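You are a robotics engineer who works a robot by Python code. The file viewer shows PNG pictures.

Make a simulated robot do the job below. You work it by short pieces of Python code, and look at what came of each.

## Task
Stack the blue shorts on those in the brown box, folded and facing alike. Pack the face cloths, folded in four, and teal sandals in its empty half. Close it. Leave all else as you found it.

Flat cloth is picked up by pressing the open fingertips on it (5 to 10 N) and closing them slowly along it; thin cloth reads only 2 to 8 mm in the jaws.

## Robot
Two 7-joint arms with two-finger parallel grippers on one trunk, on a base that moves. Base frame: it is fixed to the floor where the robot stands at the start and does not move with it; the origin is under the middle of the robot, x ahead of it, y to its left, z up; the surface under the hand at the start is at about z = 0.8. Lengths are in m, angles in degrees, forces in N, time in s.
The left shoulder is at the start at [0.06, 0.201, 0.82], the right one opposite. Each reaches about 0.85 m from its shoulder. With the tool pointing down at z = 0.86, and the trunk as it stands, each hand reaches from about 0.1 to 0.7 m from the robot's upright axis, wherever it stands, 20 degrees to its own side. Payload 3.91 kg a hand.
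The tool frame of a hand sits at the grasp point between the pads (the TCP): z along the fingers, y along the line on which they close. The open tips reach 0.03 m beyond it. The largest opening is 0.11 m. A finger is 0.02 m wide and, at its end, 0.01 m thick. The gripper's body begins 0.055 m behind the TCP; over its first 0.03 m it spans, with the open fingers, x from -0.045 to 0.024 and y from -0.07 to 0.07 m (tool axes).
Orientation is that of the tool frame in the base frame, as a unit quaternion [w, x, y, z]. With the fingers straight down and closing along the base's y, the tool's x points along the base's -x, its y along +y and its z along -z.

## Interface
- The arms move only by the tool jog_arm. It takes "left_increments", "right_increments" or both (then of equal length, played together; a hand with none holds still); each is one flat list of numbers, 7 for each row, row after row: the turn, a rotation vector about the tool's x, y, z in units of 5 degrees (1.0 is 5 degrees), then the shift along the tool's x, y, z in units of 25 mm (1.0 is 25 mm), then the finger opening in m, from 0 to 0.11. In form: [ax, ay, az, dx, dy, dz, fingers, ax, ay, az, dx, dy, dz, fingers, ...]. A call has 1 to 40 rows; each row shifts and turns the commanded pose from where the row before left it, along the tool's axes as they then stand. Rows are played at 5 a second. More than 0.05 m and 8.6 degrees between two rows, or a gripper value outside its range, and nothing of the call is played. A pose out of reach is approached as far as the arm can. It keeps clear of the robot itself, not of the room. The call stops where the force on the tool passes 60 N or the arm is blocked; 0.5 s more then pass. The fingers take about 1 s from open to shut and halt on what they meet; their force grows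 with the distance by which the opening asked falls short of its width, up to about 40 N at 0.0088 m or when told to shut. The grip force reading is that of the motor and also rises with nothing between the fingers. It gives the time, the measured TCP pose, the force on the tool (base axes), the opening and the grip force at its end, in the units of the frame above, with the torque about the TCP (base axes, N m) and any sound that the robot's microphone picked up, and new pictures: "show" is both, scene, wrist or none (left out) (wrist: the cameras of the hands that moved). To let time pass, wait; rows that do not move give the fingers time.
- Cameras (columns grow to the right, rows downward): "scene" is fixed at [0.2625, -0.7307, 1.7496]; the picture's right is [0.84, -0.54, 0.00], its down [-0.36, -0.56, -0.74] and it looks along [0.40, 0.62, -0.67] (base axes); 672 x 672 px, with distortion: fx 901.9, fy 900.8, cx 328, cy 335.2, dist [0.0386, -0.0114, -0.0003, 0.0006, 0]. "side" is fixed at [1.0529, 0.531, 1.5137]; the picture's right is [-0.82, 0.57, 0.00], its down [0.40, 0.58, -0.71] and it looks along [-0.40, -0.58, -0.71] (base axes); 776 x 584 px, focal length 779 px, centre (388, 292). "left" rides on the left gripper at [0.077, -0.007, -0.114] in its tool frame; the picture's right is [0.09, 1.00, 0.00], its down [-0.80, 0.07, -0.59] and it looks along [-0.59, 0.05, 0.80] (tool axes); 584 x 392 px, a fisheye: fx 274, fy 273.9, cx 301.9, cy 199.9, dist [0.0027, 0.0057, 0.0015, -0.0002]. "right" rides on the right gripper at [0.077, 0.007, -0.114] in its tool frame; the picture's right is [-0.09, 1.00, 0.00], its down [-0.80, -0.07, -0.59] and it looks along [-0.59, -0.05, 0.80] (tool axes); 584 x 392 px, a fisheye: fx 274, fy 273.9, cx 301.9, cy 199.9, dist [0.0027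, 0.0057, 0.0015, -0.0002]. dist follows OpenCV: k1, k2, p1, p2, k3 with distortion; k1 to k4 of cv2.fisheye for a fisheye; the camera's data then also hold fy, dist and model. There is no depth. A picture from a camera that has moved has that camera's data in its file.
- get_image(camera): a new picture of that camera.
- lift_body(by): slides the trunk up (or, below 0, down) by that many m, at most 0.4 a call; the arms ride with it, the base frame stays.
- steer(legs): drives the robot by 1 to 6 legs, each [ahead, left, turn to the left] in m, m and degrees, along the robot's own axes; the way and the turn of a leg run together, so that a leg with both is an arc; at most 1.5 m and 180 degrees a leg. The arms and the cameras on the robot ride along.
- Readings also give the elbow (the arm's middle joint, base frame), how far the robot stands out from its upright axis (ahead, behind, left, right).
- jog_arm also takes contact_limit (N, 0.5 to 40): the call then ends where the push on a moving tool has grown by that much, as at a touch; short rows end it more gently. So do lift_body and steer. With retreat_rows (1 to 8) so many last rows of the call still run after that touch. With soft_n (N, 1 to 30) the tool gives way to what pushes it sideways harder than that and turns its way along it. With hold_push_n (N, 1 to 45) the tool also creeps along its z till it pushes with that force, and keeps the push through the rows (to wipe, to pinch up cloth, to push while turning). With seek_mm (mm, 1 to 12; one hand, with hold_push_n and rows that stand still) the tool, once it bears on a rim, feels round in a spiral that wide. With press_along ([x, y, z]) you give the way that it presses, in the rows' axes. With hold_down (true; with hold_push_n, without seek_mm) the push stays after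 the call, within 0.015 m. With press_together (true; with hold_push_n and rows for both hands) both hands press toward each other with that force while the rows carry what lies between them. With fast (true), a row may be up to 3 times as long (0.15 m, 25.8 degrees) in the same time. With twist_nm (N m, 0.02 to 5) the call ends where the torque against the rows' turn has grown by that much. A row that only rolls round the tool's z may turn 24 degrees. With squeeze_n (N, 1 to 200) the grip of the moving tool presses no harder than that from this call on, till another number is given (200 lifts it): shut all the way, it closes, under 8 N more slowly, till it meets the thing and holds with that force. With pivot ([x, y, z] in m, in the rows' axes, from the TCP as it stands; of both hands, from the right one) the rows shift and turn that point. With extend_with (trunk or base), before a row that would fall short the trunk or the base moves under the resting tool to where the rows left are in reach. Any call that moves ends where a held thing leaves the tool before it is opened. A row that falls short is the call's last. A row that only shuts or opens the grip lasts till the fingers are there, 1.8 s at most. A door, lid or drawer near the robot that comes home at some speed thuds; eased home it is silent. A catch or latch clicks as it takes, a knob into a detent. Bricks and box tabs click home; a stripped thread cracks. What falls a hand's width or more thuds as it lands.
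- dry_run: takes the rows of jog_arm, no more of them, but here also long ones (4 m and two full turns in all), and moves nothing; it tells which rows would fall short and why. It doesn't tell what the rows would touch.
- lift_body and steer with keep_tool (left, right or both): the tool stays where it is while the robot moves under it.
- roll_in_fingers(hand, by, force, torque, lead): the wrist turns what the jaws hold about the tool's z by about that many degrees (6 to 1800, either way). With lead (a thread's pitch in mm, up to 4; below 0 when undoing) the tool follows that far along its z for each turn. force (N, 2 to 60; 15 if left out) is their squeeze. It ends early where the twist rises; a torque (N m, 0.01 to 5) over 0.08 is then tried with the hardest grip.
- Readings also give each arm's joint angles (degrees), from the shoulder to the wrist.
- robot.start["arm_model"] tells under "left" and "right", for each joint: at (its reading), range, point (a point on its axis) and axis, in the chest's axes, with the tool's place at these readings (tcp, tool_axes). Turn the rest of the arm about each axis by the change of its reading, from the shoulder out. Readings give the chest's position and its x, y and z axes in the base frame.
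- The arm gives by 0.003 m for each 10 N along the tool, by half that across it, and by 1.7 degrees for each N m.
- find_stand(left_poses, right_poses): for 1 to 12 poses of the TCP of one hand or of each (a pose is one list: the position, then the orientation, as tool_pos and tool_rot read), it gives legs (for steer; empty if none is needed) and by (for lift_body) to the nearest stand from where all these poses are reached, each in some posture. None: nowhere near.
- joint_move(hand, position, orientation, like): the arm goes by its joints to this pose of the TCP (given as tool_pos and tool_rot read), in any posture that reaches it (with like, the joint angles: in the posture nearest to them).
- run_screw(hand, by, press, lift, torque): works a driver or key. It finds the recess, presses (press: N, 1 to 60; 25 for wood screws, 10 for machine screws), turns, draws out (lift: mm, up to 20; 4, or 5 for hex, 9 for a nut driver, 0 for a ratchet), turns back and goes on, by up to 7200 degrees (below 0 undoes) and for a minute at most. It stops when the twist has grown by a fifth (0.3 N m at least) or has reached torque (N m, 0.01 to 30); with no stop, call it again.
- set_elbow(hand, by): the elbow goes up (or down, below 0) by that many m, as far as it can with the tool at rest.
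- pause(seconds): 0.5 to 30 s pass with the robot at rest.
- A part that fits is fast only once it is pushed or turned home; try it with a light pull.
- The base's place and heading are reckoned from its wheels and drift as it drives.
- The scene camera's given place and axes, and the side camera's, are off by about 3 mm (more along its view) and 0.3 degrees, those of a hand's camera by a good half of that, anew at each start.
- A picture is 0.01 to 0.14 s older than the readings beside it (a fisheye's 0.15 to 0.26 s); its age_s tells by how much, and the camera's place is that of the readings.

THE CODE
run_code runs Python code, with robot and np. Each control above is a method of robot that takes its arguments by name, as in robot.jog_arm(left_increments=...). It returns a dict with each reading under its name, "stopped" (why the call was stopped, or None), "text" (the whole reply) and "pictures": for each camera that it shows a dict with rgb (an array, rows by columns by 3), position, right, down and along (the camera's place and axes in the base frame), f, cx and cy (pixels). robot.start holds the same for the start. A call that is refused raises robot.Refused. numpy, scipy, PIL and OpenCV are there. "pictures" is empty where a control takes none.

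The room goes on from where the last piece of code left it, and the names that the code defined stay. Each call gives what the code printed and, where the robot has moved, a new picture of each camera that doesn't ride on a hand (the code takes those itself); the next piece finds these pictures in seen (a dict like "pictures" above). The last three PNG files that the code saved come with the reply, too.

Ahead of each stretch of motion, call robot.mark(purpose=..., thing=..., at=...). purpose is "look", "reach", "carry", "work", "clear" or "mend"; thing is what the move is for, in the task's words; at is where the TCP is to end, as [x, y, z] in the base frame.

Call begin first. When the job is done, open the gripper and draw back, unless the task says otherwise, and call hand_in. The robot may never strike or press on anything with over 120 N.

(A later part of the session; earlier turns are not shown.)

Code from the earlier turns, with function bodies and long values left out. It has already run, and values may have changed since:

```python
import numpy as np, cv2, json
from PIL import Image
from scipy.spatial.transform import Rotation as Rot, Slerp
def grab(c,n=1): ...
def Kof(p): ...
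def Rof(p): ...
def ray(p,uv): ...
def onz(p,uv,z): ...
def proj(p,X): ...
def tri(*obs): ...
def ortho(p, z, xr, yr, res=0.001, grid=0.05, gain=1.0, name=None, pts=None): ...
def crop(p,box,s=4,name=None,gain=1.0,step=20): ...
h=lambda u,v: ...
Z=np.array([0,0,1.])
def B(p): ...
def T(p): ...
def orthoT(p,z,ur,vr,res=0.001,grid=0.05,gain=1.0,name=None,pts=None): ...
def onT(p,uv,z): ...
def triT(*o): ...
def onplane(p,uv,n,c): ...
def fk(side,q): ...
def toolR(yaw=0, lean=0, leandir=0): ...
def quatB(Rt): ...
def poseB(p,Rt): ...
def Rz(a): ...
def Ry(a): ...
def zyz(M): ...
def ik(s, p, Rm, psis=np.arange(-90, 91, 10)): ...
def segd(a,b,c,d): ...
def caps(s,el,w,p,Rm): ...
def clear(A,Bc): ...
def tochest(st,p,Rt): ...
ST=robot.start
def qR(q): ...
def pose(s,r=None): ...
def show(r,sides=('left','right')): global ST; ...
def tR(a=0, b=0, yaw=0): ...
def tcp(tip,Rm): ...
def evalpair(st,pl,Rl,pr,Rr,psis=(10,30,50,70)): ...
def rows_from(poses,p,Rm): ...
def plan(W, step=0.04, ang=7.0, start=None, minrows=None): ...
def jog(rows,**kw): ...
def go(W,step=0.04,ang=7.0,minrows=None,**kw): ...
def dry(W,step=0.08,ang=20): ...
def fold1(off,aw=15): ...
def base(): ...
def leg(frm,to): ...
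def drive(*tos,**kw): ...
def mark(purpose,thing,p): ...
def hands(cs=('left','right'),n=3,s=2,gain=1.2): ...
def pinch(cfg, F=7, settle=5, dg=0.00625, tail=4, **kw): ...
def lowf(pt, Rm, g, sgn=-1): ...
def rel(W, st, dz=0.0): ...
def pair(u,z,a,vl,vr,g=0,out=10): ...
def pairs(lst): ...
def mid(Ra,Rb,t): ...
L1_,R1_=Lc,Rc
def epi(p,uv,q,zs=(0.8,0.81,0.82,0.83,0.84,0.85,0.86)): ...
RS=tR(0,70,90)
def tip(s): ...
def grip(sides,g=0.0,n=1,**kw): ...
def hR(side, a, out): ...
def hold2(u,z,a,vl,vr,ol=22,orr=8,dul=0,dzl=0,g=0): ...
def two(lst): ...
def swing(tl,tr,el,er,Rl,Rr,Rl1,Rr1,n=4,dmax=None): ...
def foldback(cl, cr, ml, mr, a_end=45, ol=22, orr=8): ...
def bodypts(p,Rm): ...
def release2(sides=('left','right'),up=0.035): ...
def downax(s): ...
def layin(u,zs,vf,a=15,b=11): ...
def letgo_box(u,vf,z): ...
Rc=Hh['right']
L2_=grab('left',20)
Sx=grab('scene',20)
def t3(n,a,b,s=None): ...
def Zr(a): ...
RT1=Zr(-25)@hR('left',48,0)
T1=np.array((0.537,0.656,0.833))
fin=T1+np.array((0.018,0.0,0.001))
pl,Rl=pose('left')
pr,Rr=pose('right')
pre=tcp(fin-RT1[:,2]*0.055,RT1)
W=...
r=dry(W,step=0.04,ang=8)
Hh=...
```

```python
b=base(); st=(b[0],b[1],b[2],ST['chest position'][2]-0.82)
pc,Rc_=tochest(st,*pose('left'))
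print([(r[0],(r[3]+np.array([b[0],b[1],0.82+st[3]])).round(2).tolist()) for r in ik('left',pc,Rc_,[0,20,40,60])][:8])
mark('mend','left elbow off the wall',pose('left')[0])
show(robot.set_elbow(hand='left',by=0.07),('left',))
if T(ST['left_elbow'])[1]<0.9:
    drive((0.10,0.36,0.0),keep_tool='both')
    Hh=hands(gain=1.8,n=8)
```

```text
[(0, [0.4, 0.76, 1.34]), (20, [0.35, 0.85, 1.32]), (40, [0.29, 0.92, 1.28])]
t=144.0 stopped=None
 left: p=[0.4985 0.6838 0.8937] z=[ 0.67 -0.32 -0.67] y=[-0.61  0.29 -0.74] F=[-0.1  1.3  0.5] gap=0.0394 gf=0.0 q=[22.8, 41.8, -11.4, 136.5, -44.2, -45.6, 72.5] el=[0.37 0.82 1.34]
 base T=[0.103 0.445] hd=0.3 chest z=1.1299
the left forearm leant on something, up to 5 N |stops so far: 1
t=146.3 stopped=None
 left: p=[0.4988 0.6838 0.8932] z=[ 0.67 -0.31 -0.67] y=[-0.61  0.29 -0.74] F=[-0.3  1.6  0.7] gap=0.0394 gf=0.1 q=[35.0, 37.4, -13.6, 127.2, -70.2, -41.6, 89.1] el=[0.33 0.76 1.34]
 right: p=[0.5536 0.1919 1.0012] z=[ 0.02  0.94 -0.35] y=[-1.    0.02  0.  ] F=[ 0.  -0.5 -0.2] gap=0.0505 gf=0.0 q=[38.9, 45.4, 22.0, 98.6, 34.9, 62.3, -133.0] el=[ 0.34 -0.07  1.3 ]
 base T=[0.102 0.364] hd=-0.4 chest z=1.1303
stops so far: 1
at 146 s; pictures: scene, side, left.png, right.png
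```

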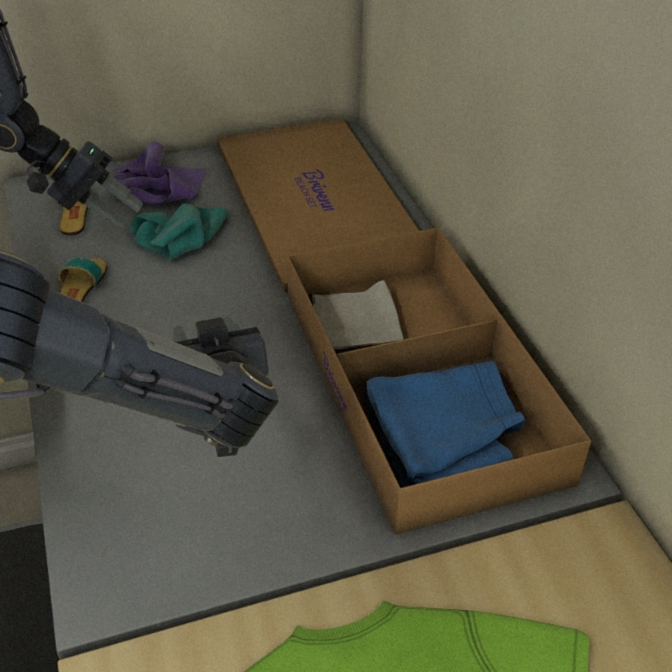

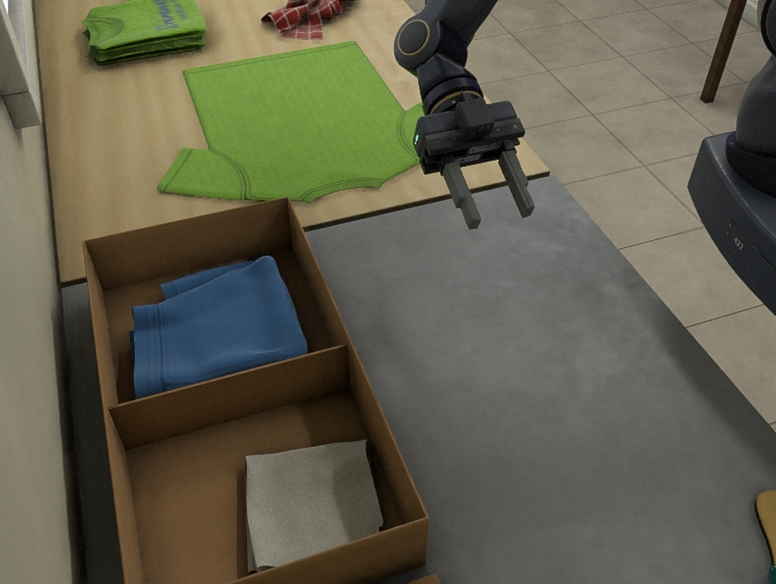

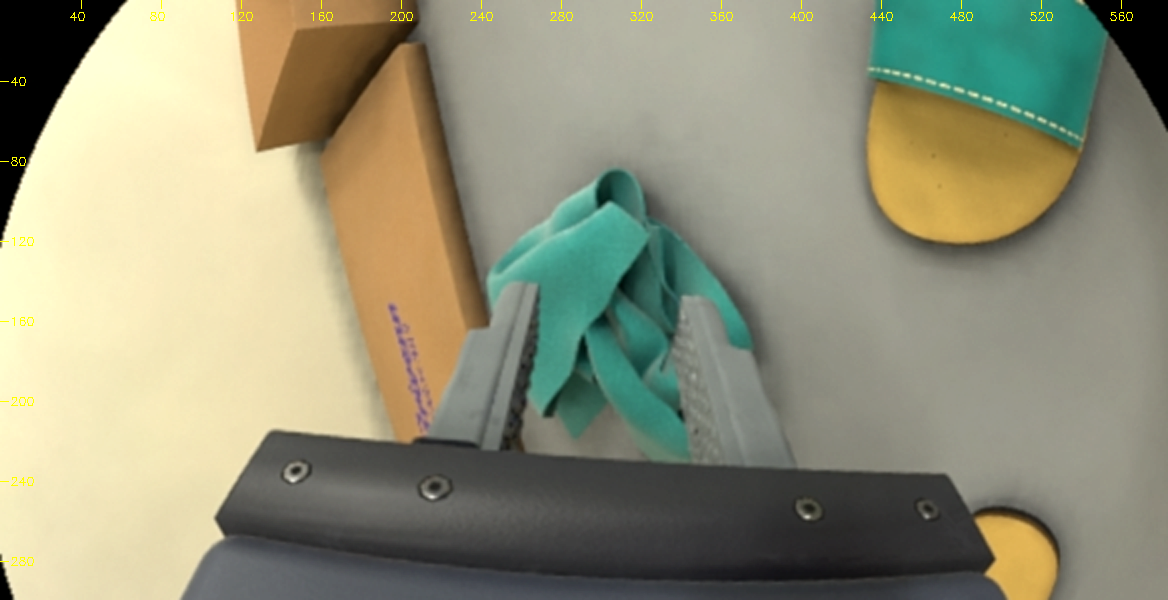

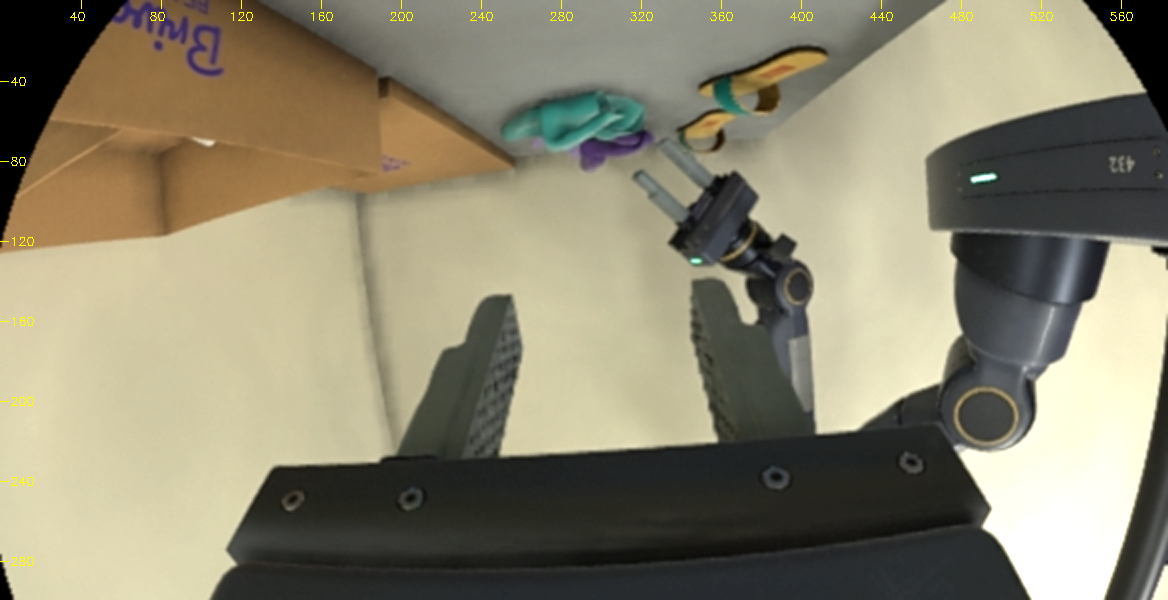

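```python
Lc=Hh['left']
crop(Lc,(235,75,385,235),s=7,name='a.png',gain=1.9,step=10)
print('T1',triT((L2_,(262.5,46)),(Lc,(323.5,115.5))),triT((Sx,(149.5,242)),(Lc,(323.5,115.5))))
print('wrap',triT((L2_,(246.5,62)),(Lc,(304,101))))
print('lower fold',triT((L2_,(236,70.5)),(Lc,(305,85))))
print('T2',onT(Lc,(287,218),0.802))
print(tip('left'))
```

```text
T1 (array([0.5377, 0.6522, 0.8272]), [0.0012, 0.0012]) (array([0.5409, 0.6527, 0.8294]), [0.004, 0.004])
wrap (array([0.5549, 0.6373, 0.8277]), [0.0005, 0.0005])
lower fold (array([0.567 , 0.6228, 0.8116]), [0.0004, 0.0004])
T2 [0.6575 0.7642 0.802 ]
[0.5189 0.6744 0.873 ]
at 146 s; pictures: a.png
```

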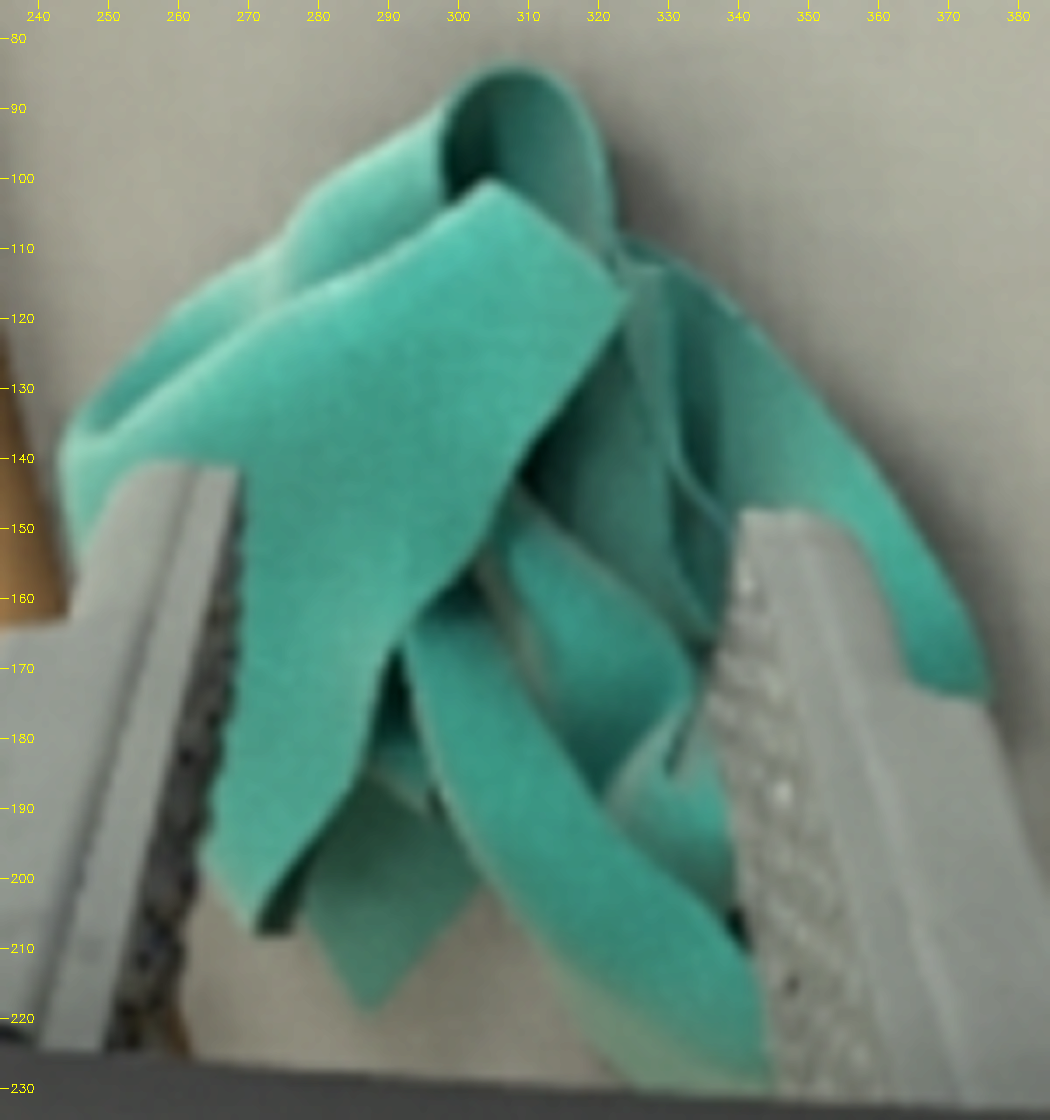

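```python
T1=np.array((0.5377,0.652,0.827)); d=Zr(-25)@np.array([1.,0,0]); n=Zr(-25)@np.array([0,1.,0]); yv=RT1[:,1]  # +y points to the lower finger
def lowin(pt,g): return np.array(pt)-RT1[:,2]*0.03-yv*g/2
a0=T1-0.004*d+0.006*n-Z*0.0045; a1=T1+0.018*d+0.006*n-Z*0.004
g=0.034
W={'left':[(lowin(a0,g),RT1,g),(lowin(a1,g),RT1,g)]}
mark('reach','teal face cloth',W['left'][-1][0])
go(W,step=[0.013,0.007]); Hh=hands(('left',),gain=1.8,n=4)
crop(Hh['left'],(225,60,395,235),s=6,name='a.png',gain=1.9,step=10);
```

```text
t=149.0 stopped=None
 left: p=[0.5462 0.655  0.8554] z=[ 0.67 -0.31 -0.67] y=[-0.61  0.29 -0.74] F=[-0.4  1.5  0.9] gap=0.0356 gf=0.2 q=[30.0, 47.5, -10.0, 120.8, -57.0, -40.2, 83.4] el=[0.38 0.76 1.3 ]
 base T=[0.102 0.364] hd=-0.4 chest z=1.1303
left joints allow a turn about the tool's z of: [320.0, -270.0] |stops so far: 1
at 149 s; pictures: scene, side, left.png, a.png
```

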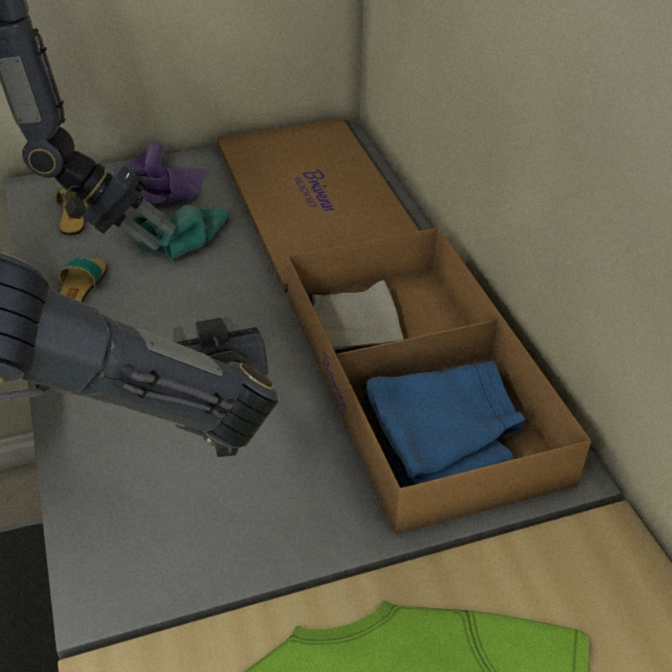

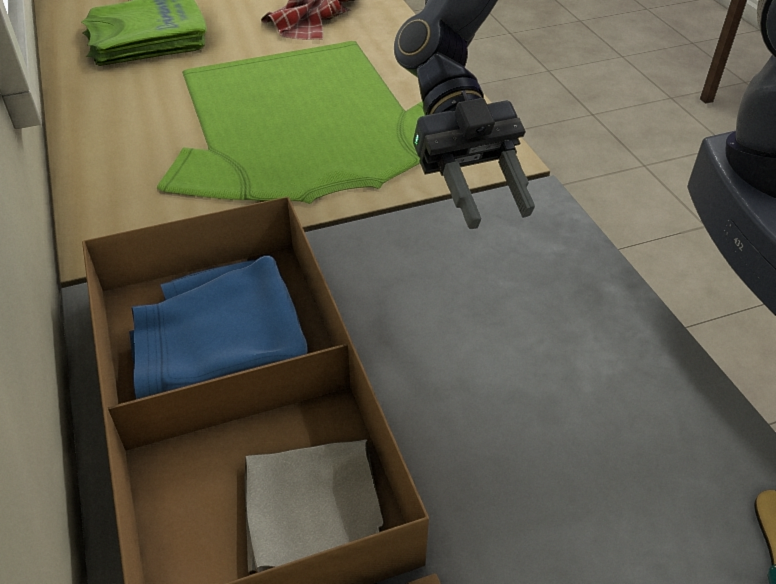

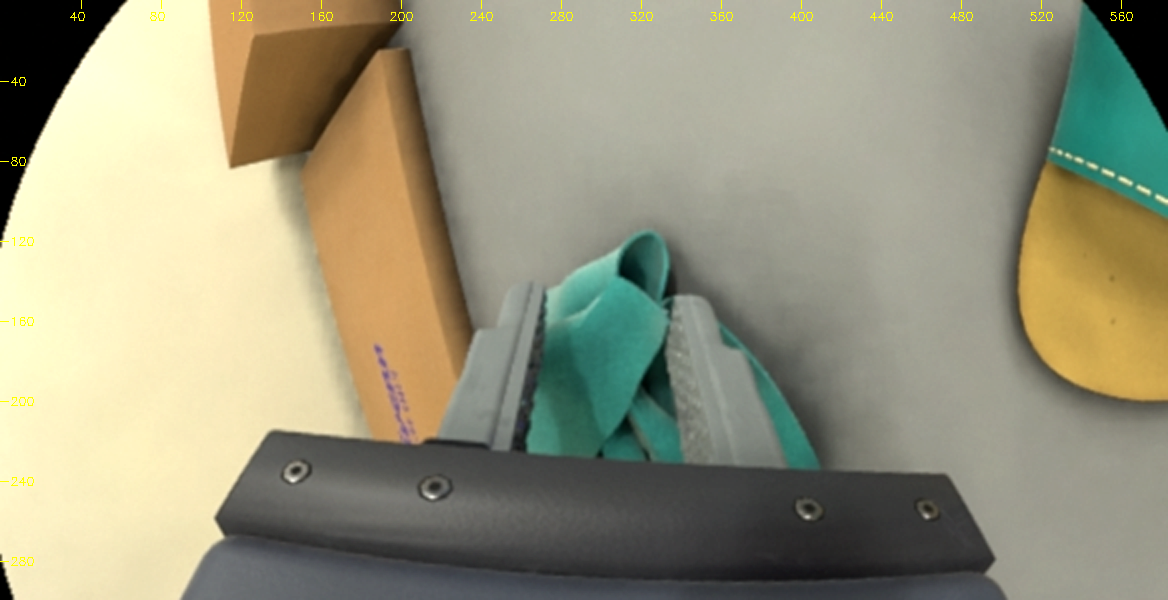

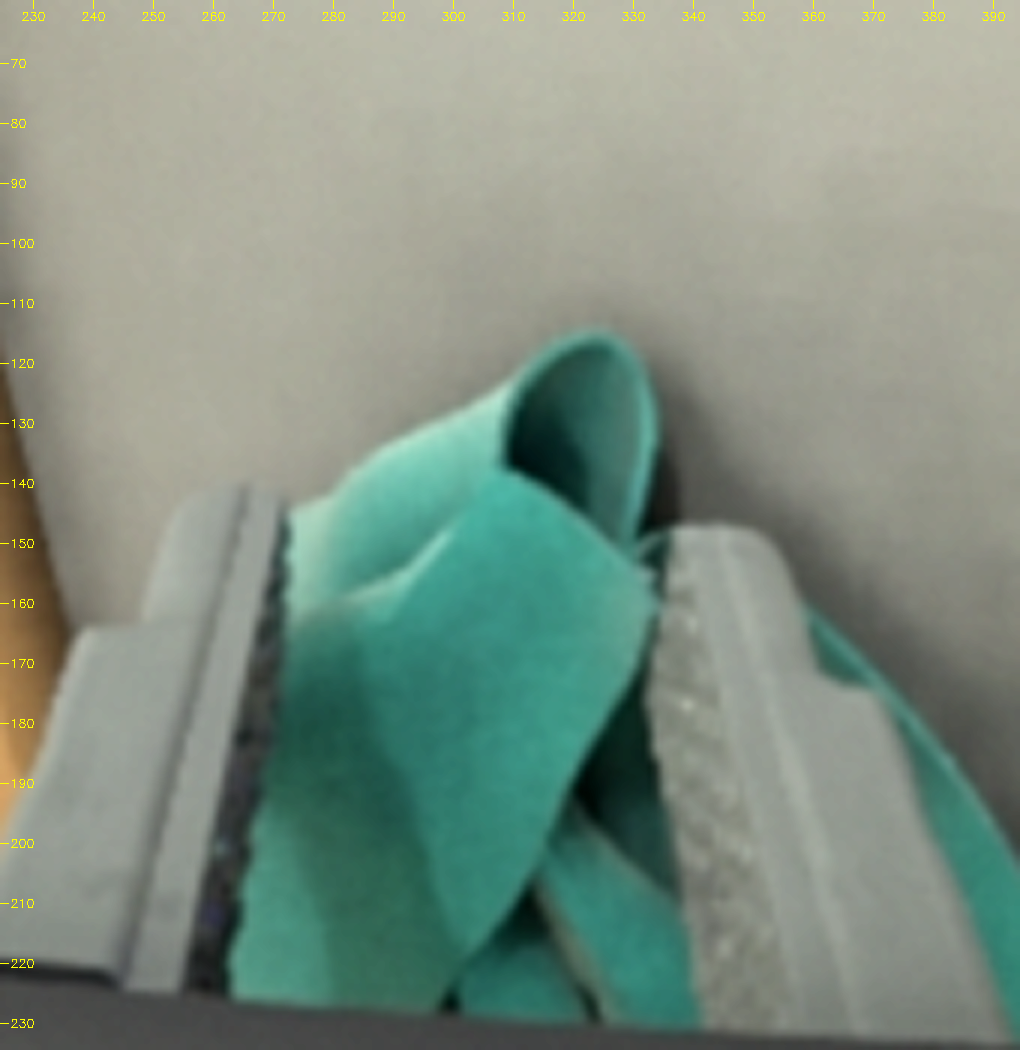

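```python
rows={'left':sum([[0,0,0,0,0.03,0.02,float(g_)] for g_ in (0.028,0.022,0.016,0.01,0.004,0.0)],[])+[0,0,0,0,0,0,0.0]*2}
jog(rows); Hh=hands(('left',),gain=1.8,n=4)
crop(Hh['left'],(225,60,395,235),s=6,name='a.png',gain=1.9,step=10);
```

```text
t=154.0 stopped=None
 left: p=[0.545  0.6553 0.8496] z=[ 0.67 -0.31 -0.67] y=[-0.6   0.28 -0.74] F=[0.1 1.2 0.8] gap=0.0019 gf=20.5 q=[30.7, 48.6, -10.0, 120.4, -56.9, -41.1, 82.8] el=[0.38 0.76 1.3 ]
 base T=[0.102 0.364] hd=-0.4 chest z=1.1303
left joints allow a turn about the tool's z of: [320.0, -270.0] |stops so far: 1
at 154 s; pictures: scene, side, left.png, a.png
```

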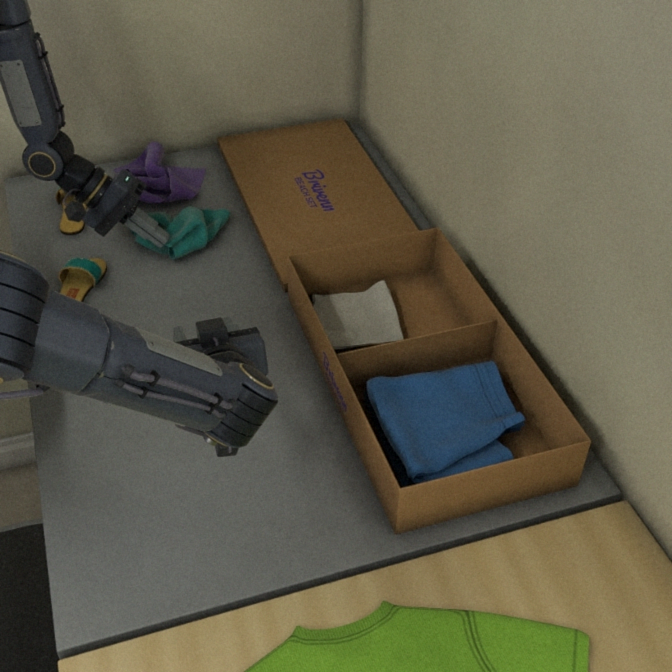

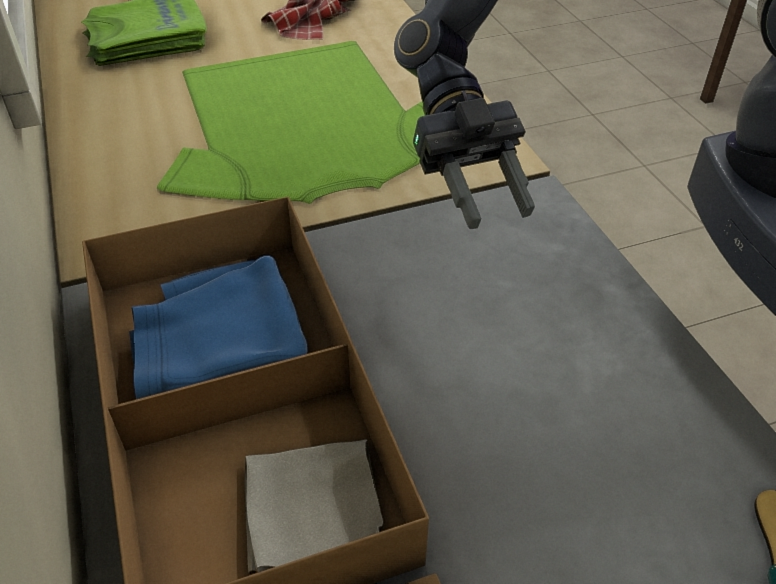

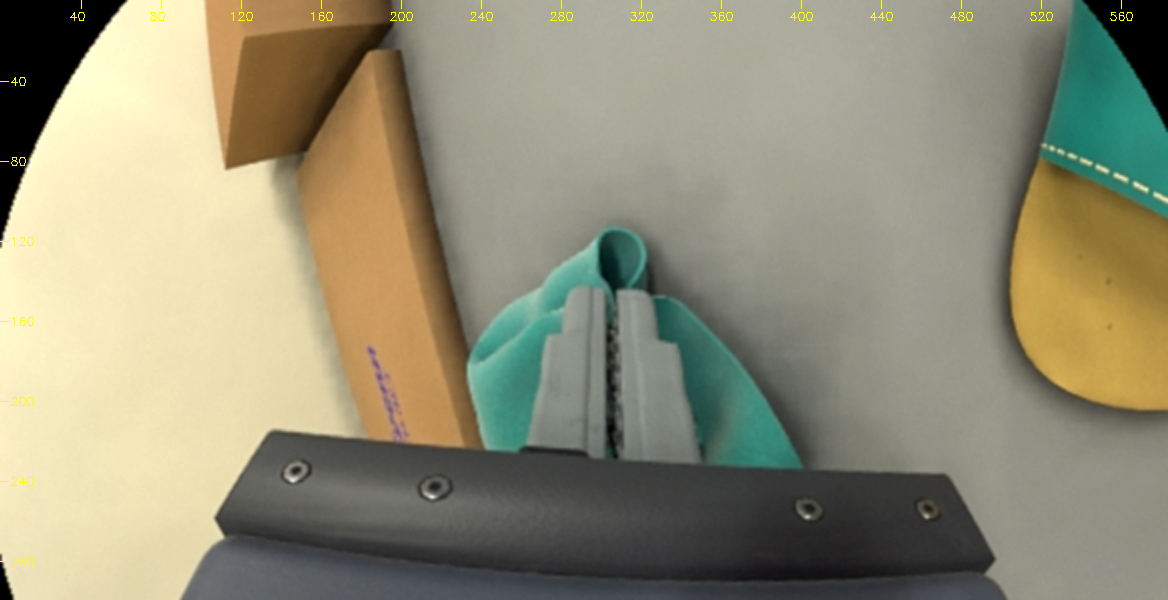

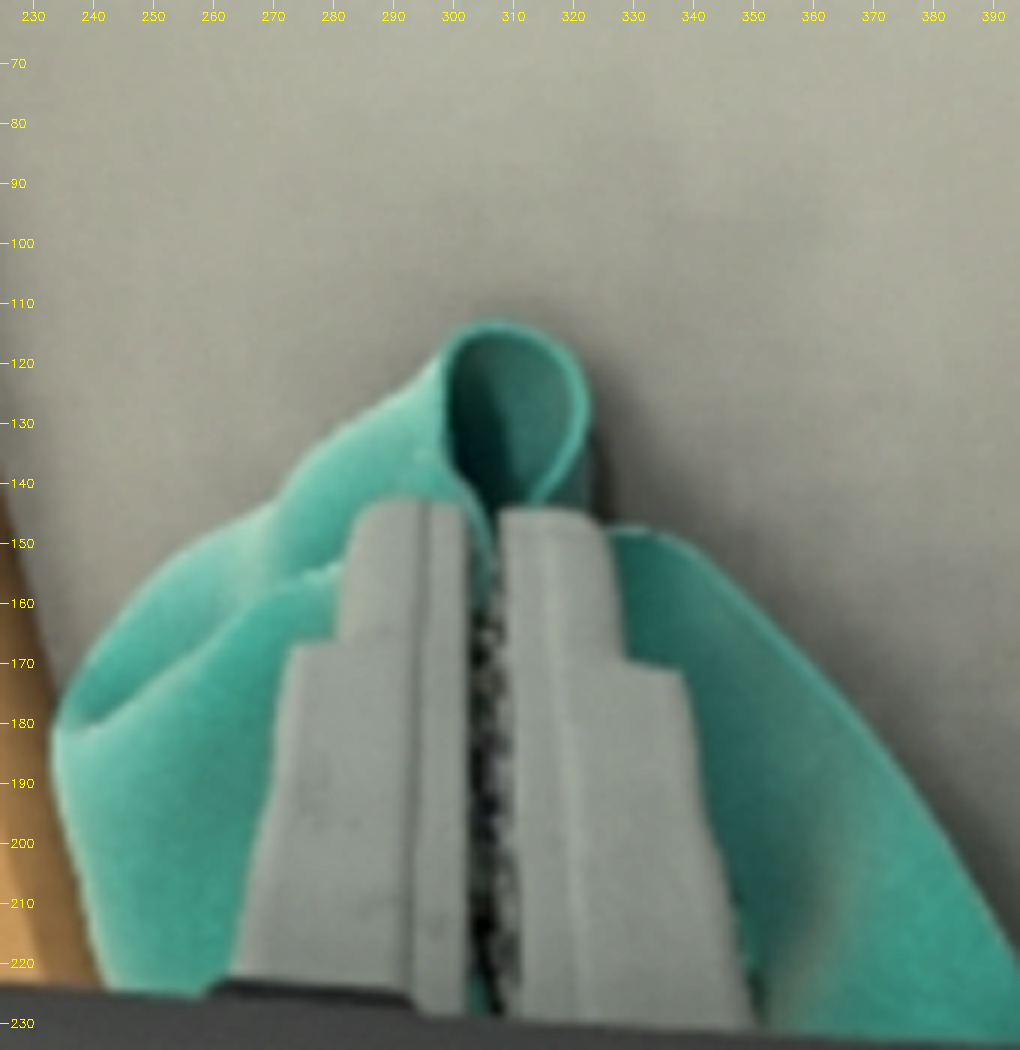

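```python
pl,Rl=pose('left'); RH=hR('left',0,0)
W={'left':[(tcp((0.572,0.645,0.9),mid(Rl,RH,0.15)),mid(Rl,RH,0.15),0),(tcp((0.585,0.61,1.05),mid(Rl,RH,0.55)),mid(Rl,RH,0.55),0),(tcp((0.575,0.51,1.17),mid(Rl,RH,0.85)),mid(Rl,RH,0.85),0),(tcp((0.565,0.42,1.2),RH),RH,0)]}
r=dry(W)
if 'every row' in r['text']:
    mark('work','teal face cloth',W['left'][-1][0])
    go(W,step=[0.022,0.033,0.03,0.018]); robot.pause(seconds=1.5)
    D=grab('side',3); Sx=grab('scene',3); Hh=hands(gain=1.4)
```

```text
7 rows: every row is in reach
t=159.9 stopped=None
 left: p=[0.5654 0.4215 1.231 ] z=[-0.   -0.01 -1.  ] y=[-1.  0.  0.] F=[0. 0. 0.] gap=0.0019 gf=20.6 q=[-19.2, 28.9, 17.1, 72.3, -24.1, 91.9, 127.3] el=[0.31 0.61 1.43]
 base T=[0.102 0.364] hd=-0.4 chest z=1.1299
left joints allow a turn about the tool's z of: [320.0, -50.0] |stops so far: 1
at 163 s; pictures: scene, side, left.png, right.png
```

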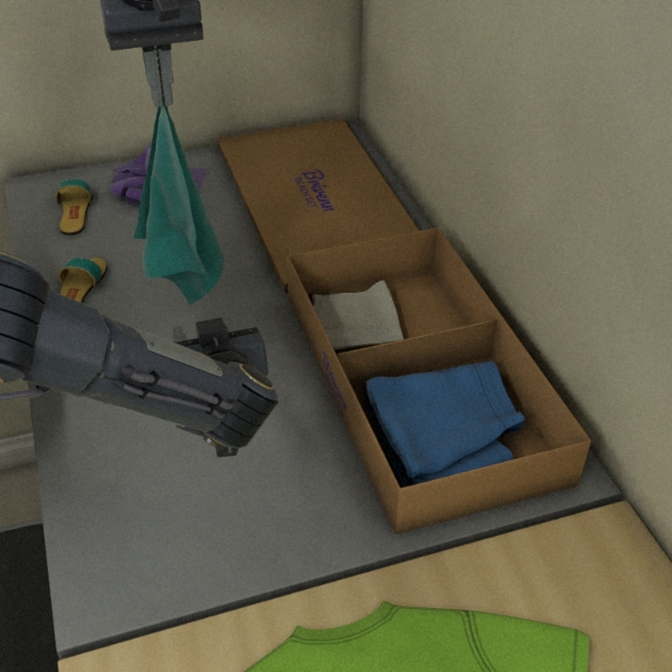

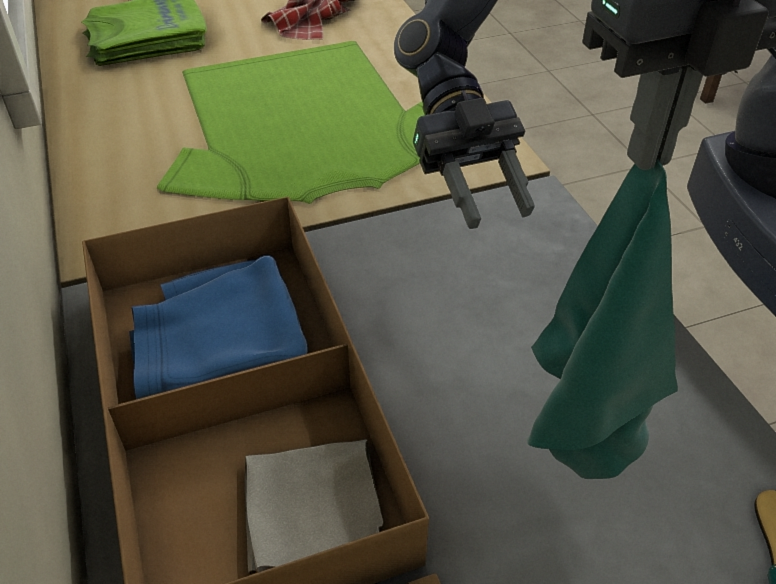

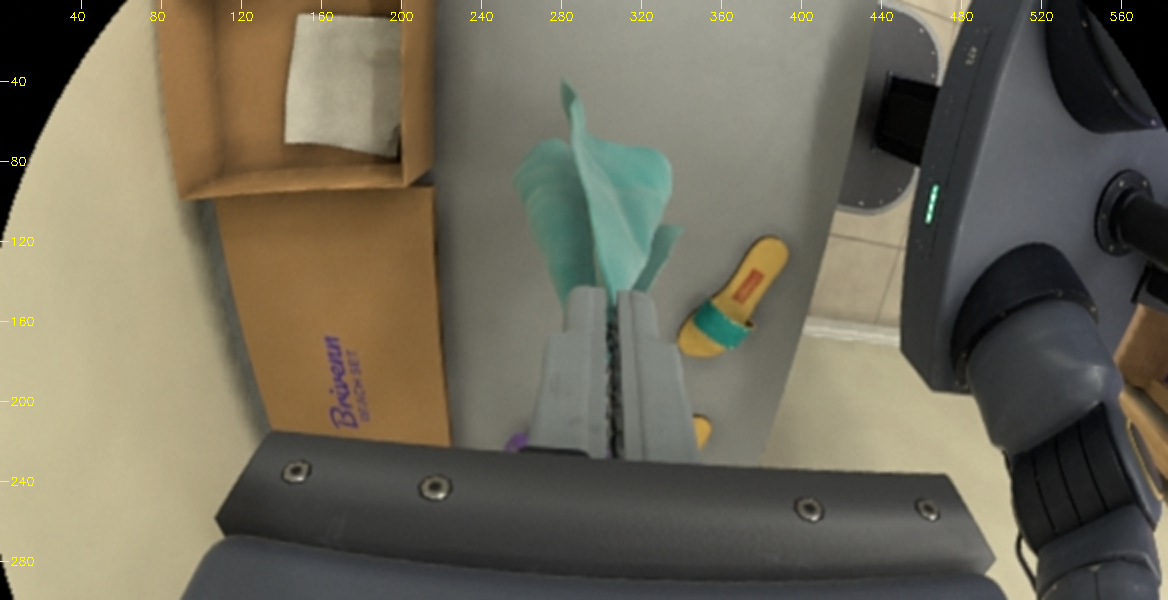

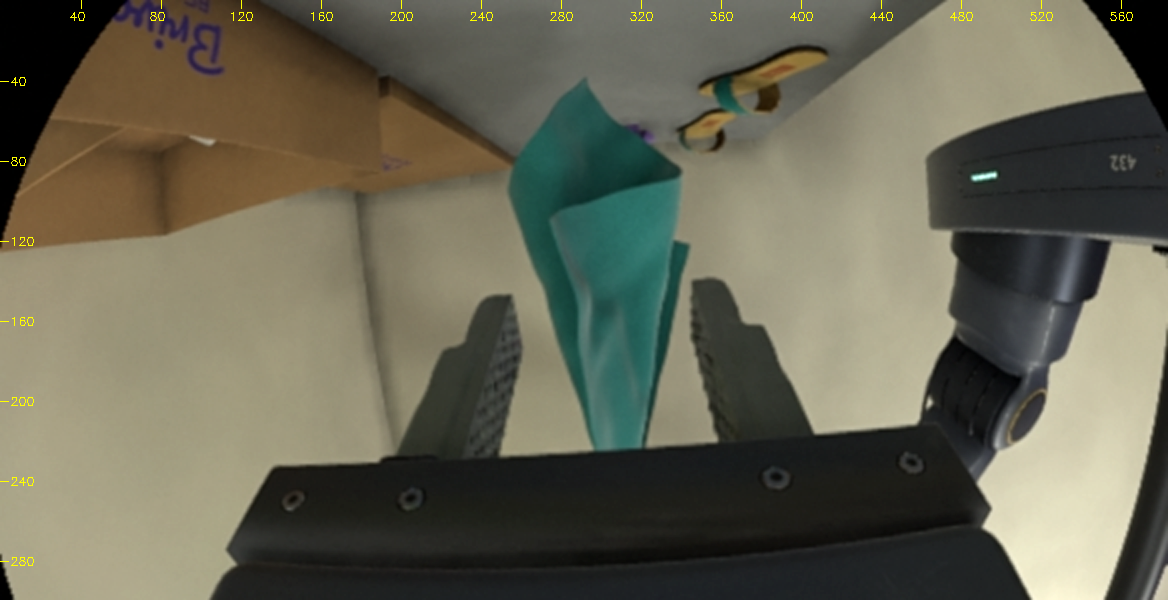

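```python
Lc=grab('left',8); Rc=grab('right',8); Sx=grab('scene',8); D=grab('side',4)
a=crop(Sx,(110,90,270,325),s=4,gain=2.0); b=crop(Rc,(215,25,375,260),s=4,gain=1.8)
Image.fromarray(np.hstack([a,b])).save('a.png')
crop(Lc,(245,25,355,165),s=7,name='b.png',gain=1.5,step=10);
```

```text
at 165 s; pictures: a.png, b.png
```

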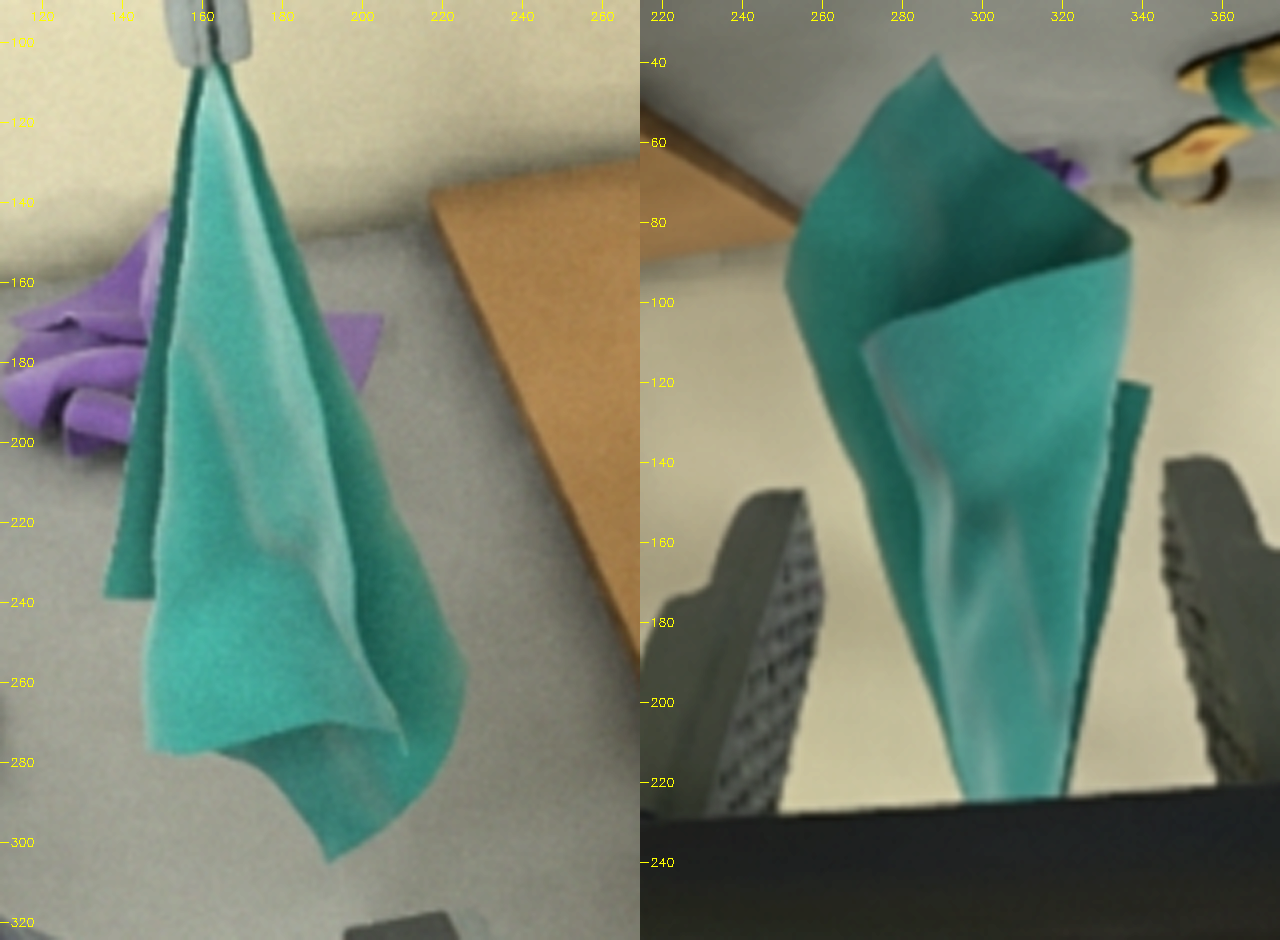

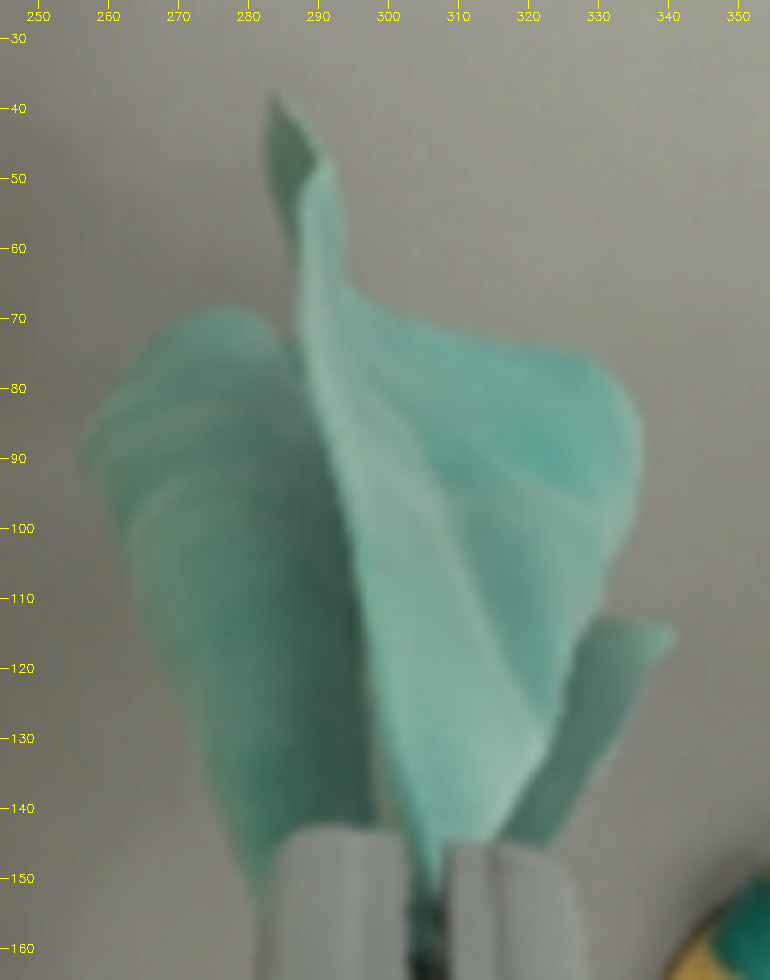

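```python
X,e=triT((Lc,(283.5,38)),(Rc,(270,111.5))); print(X,e,triT((Sx,(210.5,278)),(Lc,(283.5,38)),(Rc,(270,111.5))))
print('dist',np.linalg.norm(X-tip('left')),'other corner',triT((Lc,(341,114)),(Rc,(342,121)),(Sx,(135.5,239))),'bottom',triT((Rc,(288.5,38)),(Sx,(191.5,305))))
up=(tip('left')-X); up/=np.linalg.norm(up); print(up)
RG=Zr(10)@tR(0,80,90)
tp=X+RG[:,2]*0.018+up*0.012
W={'right':[(tcp(tp-RG[:,2]*0.05,RG),RG,0.04),(tcp(tp,RG),RG,0.036)]}
r=dry(W,step=0.03)
if 'every row' in r['text']:
    mark('reach','teal face cloth',W['right'][-1][0])
    go(W,step=[0.03,0.018]); Hh=hands(gain=1.4,n=2)
```

```text
[0.5938 0.3628 0.9517] [0.0003, 0.0003] (array([0.5947, 0.3644, 0.9539]), [0.0033, 0.002, 0.0023])
dist 0.2576683328588863 other corner (array([0.5066, 0.4636, 0.9722]), [0.0032, 0.003, 0.0046]) bottom (array([0.5747, 0.4584, 0.8381]), [0.0013, 0.0013])
[-0.1108  0.2272  0.9675]
6 rows: every row is in reach
t=166.8 stopped=None
 right: p=[0.5951 0.3543 0.9653] z=[-0.17  0.97 -0.17] y=[-0.98 -0.18  0.01] F=[-0.3 -0.2  0. ] gap=0.0356 gf=0.1 q=[22.6, 68.7, 27.0, 82.9, 35.7, 60.4, -130.6] el=[0.45 0.   1.2 ]
 base T=[0.102 0.364] hd=-0.4 chest z=1.1308
right joints allow a turn about the tool's z of: [320.0, -100.0] |stops so far: 1
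at 167 s; pictures: scene, side, left.png, right.png
```

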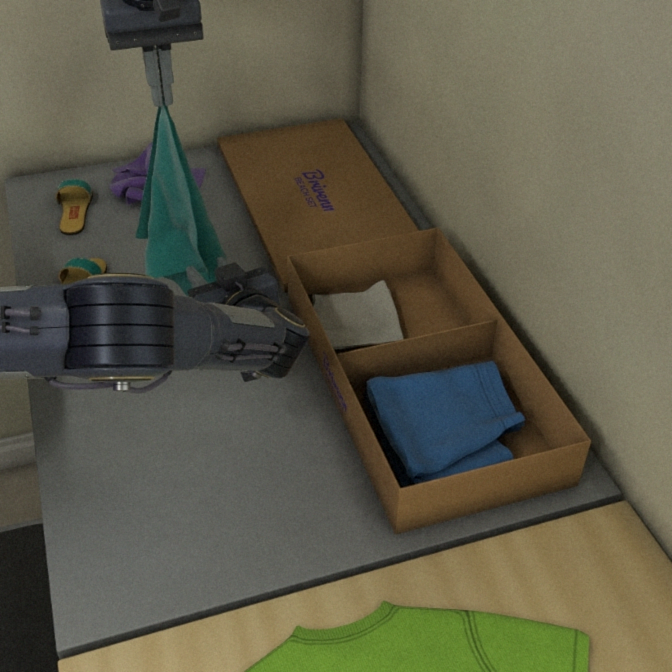

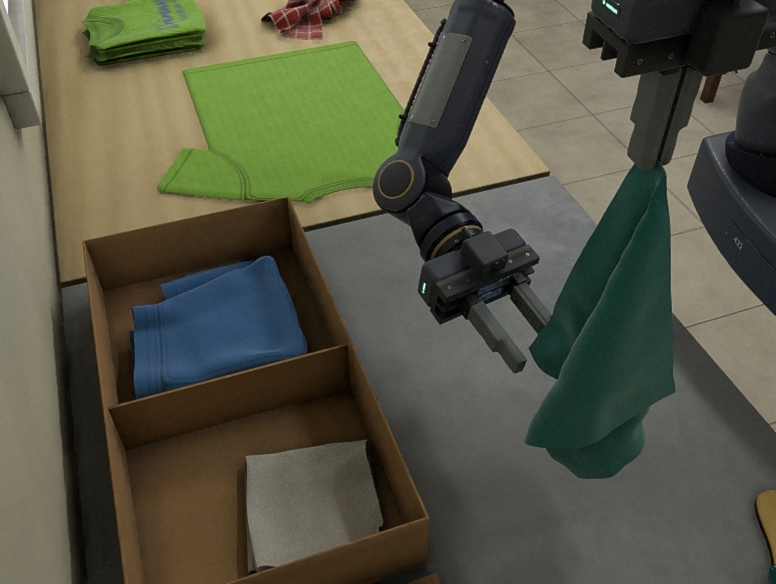

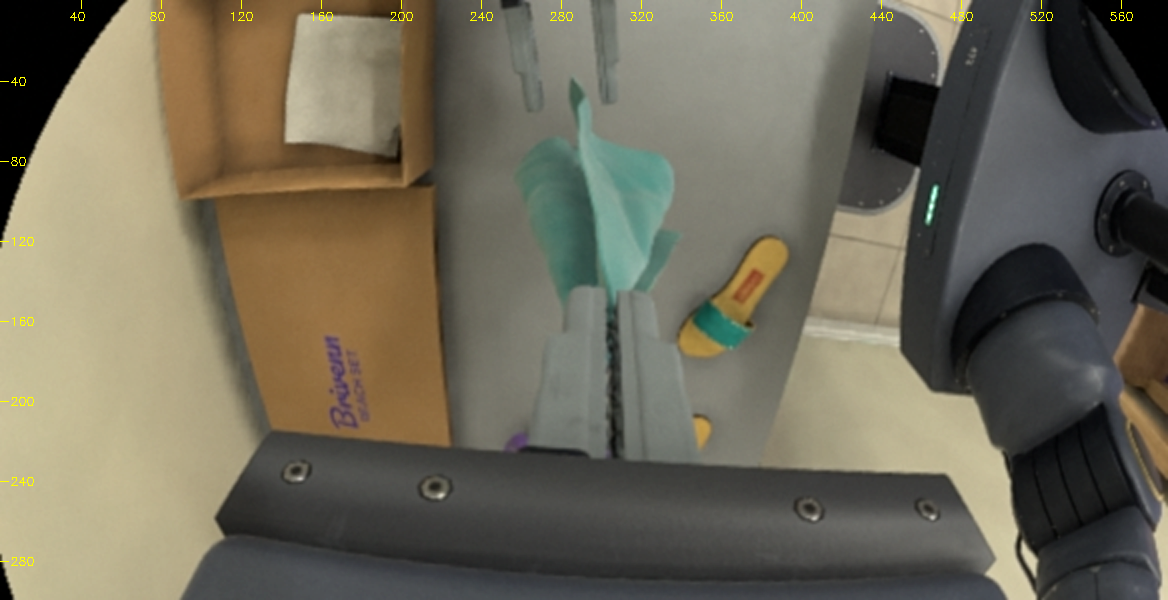

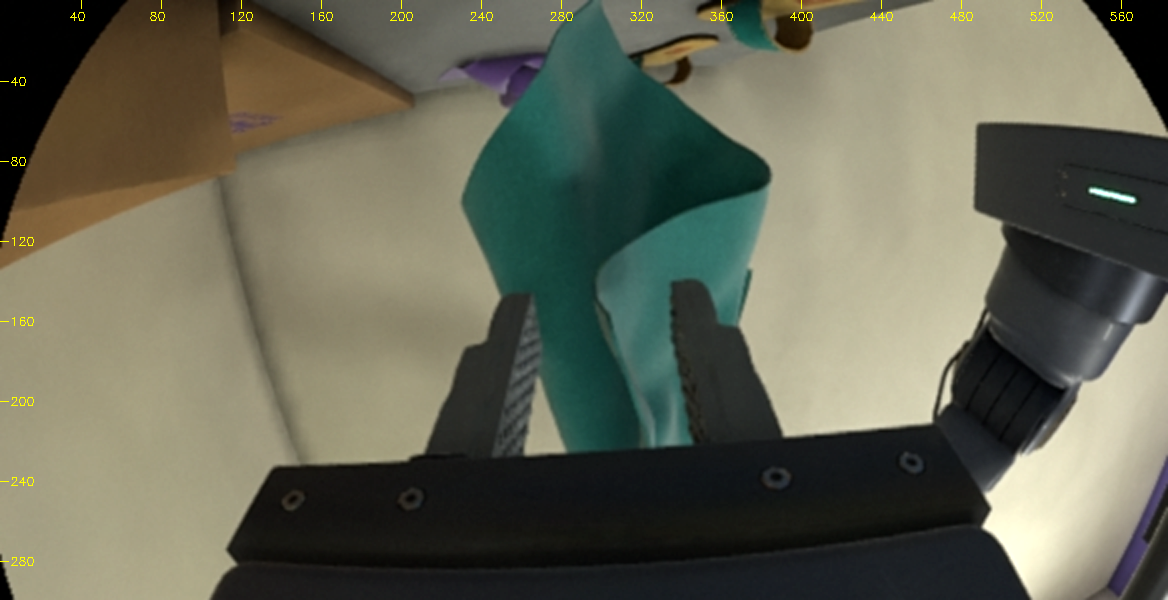

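```python
grip(['right'])
tl,tr=tip('left'),tip('right'); print(np.linalg.norm(tl-tr))
pl,Rl=pose('left'); pr,Rr=pose('right')
El,Er=hold2(0.485,1.09,0,0.44,0.202,dzl=0.0,ol=20)
el,er=El[0]+El[1][:,2]*0.03,Er[0]+Er[1][:,2]*0.03
W=swing(tl,tr,el,er,Rl,Rr,El[1],Er[1])
r=dry(W,step=0.03,ang=8)
if 'every row' in r['text']:
    mark('work','teal face cloth',W['right'][-1][0])
    go(W,step=0.025,ang=7)
    D=grab('side',1); Sx=grab('scene',1); Hh=hands(gain=1.4,n=1)
```

```text
t=169.1 stopped=None
 right: p=[0.5949 0.3545 0.9656] z=[-0.17  0.97 -0.18] y=[-0.98 -0.17 -0.  ] F=[-0.2  0.3 -0.3] gap=0.0019 gf=20.5 q=[22.6, 68.5, 27.0, 83.1, 35.5, 60.2, -130.9] el=[0.45 0.   1.21]
 base T=[0.102 0.364] hd=-0.4 chest z=1.1308
right joints allow a turn about the tool's z of: [320.0, -100.0] |stops so far: 1
0.24505507444347674
10 rows: every row is in reach
t=171.8 stopped=None
 left: p=[0.4844 0.4504 1.1181] z=[ 0.01 -0.34 -0.94] y=[-1.    0.   -0.01] F=[-0.  -1.6  0.2] gap=0.0019 gf=20.8 q=[-2.6, 13.7, 17.0, 110.5, -5.3, 56.2, 112.2] el=[0.24 0.67 1.44]
 right: p=[0.4841 0.1981 1.119 ] z=[ 0.    0.14 -0.99] y=[-1.    0.01  0.  ] F=[ 0.2  1.8 -0.3] gap=0.0019 gf=20.4 q=[-8.8, 10.8, 5.0, 109.3, -13.8, 63.5, -69.8] el=[0.22 0.05 1.45]
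 base T=[0.102 0.364] hd=-0.4 chest z=1.1308
left joints allow a turn about the tool's z of: [340.0, -60.0] |right joints allow a turn about the tool's z of: [250.0, -100.0] |stops so far: 1
at 173 s; pictures: scene, side, left.png, right.png
```

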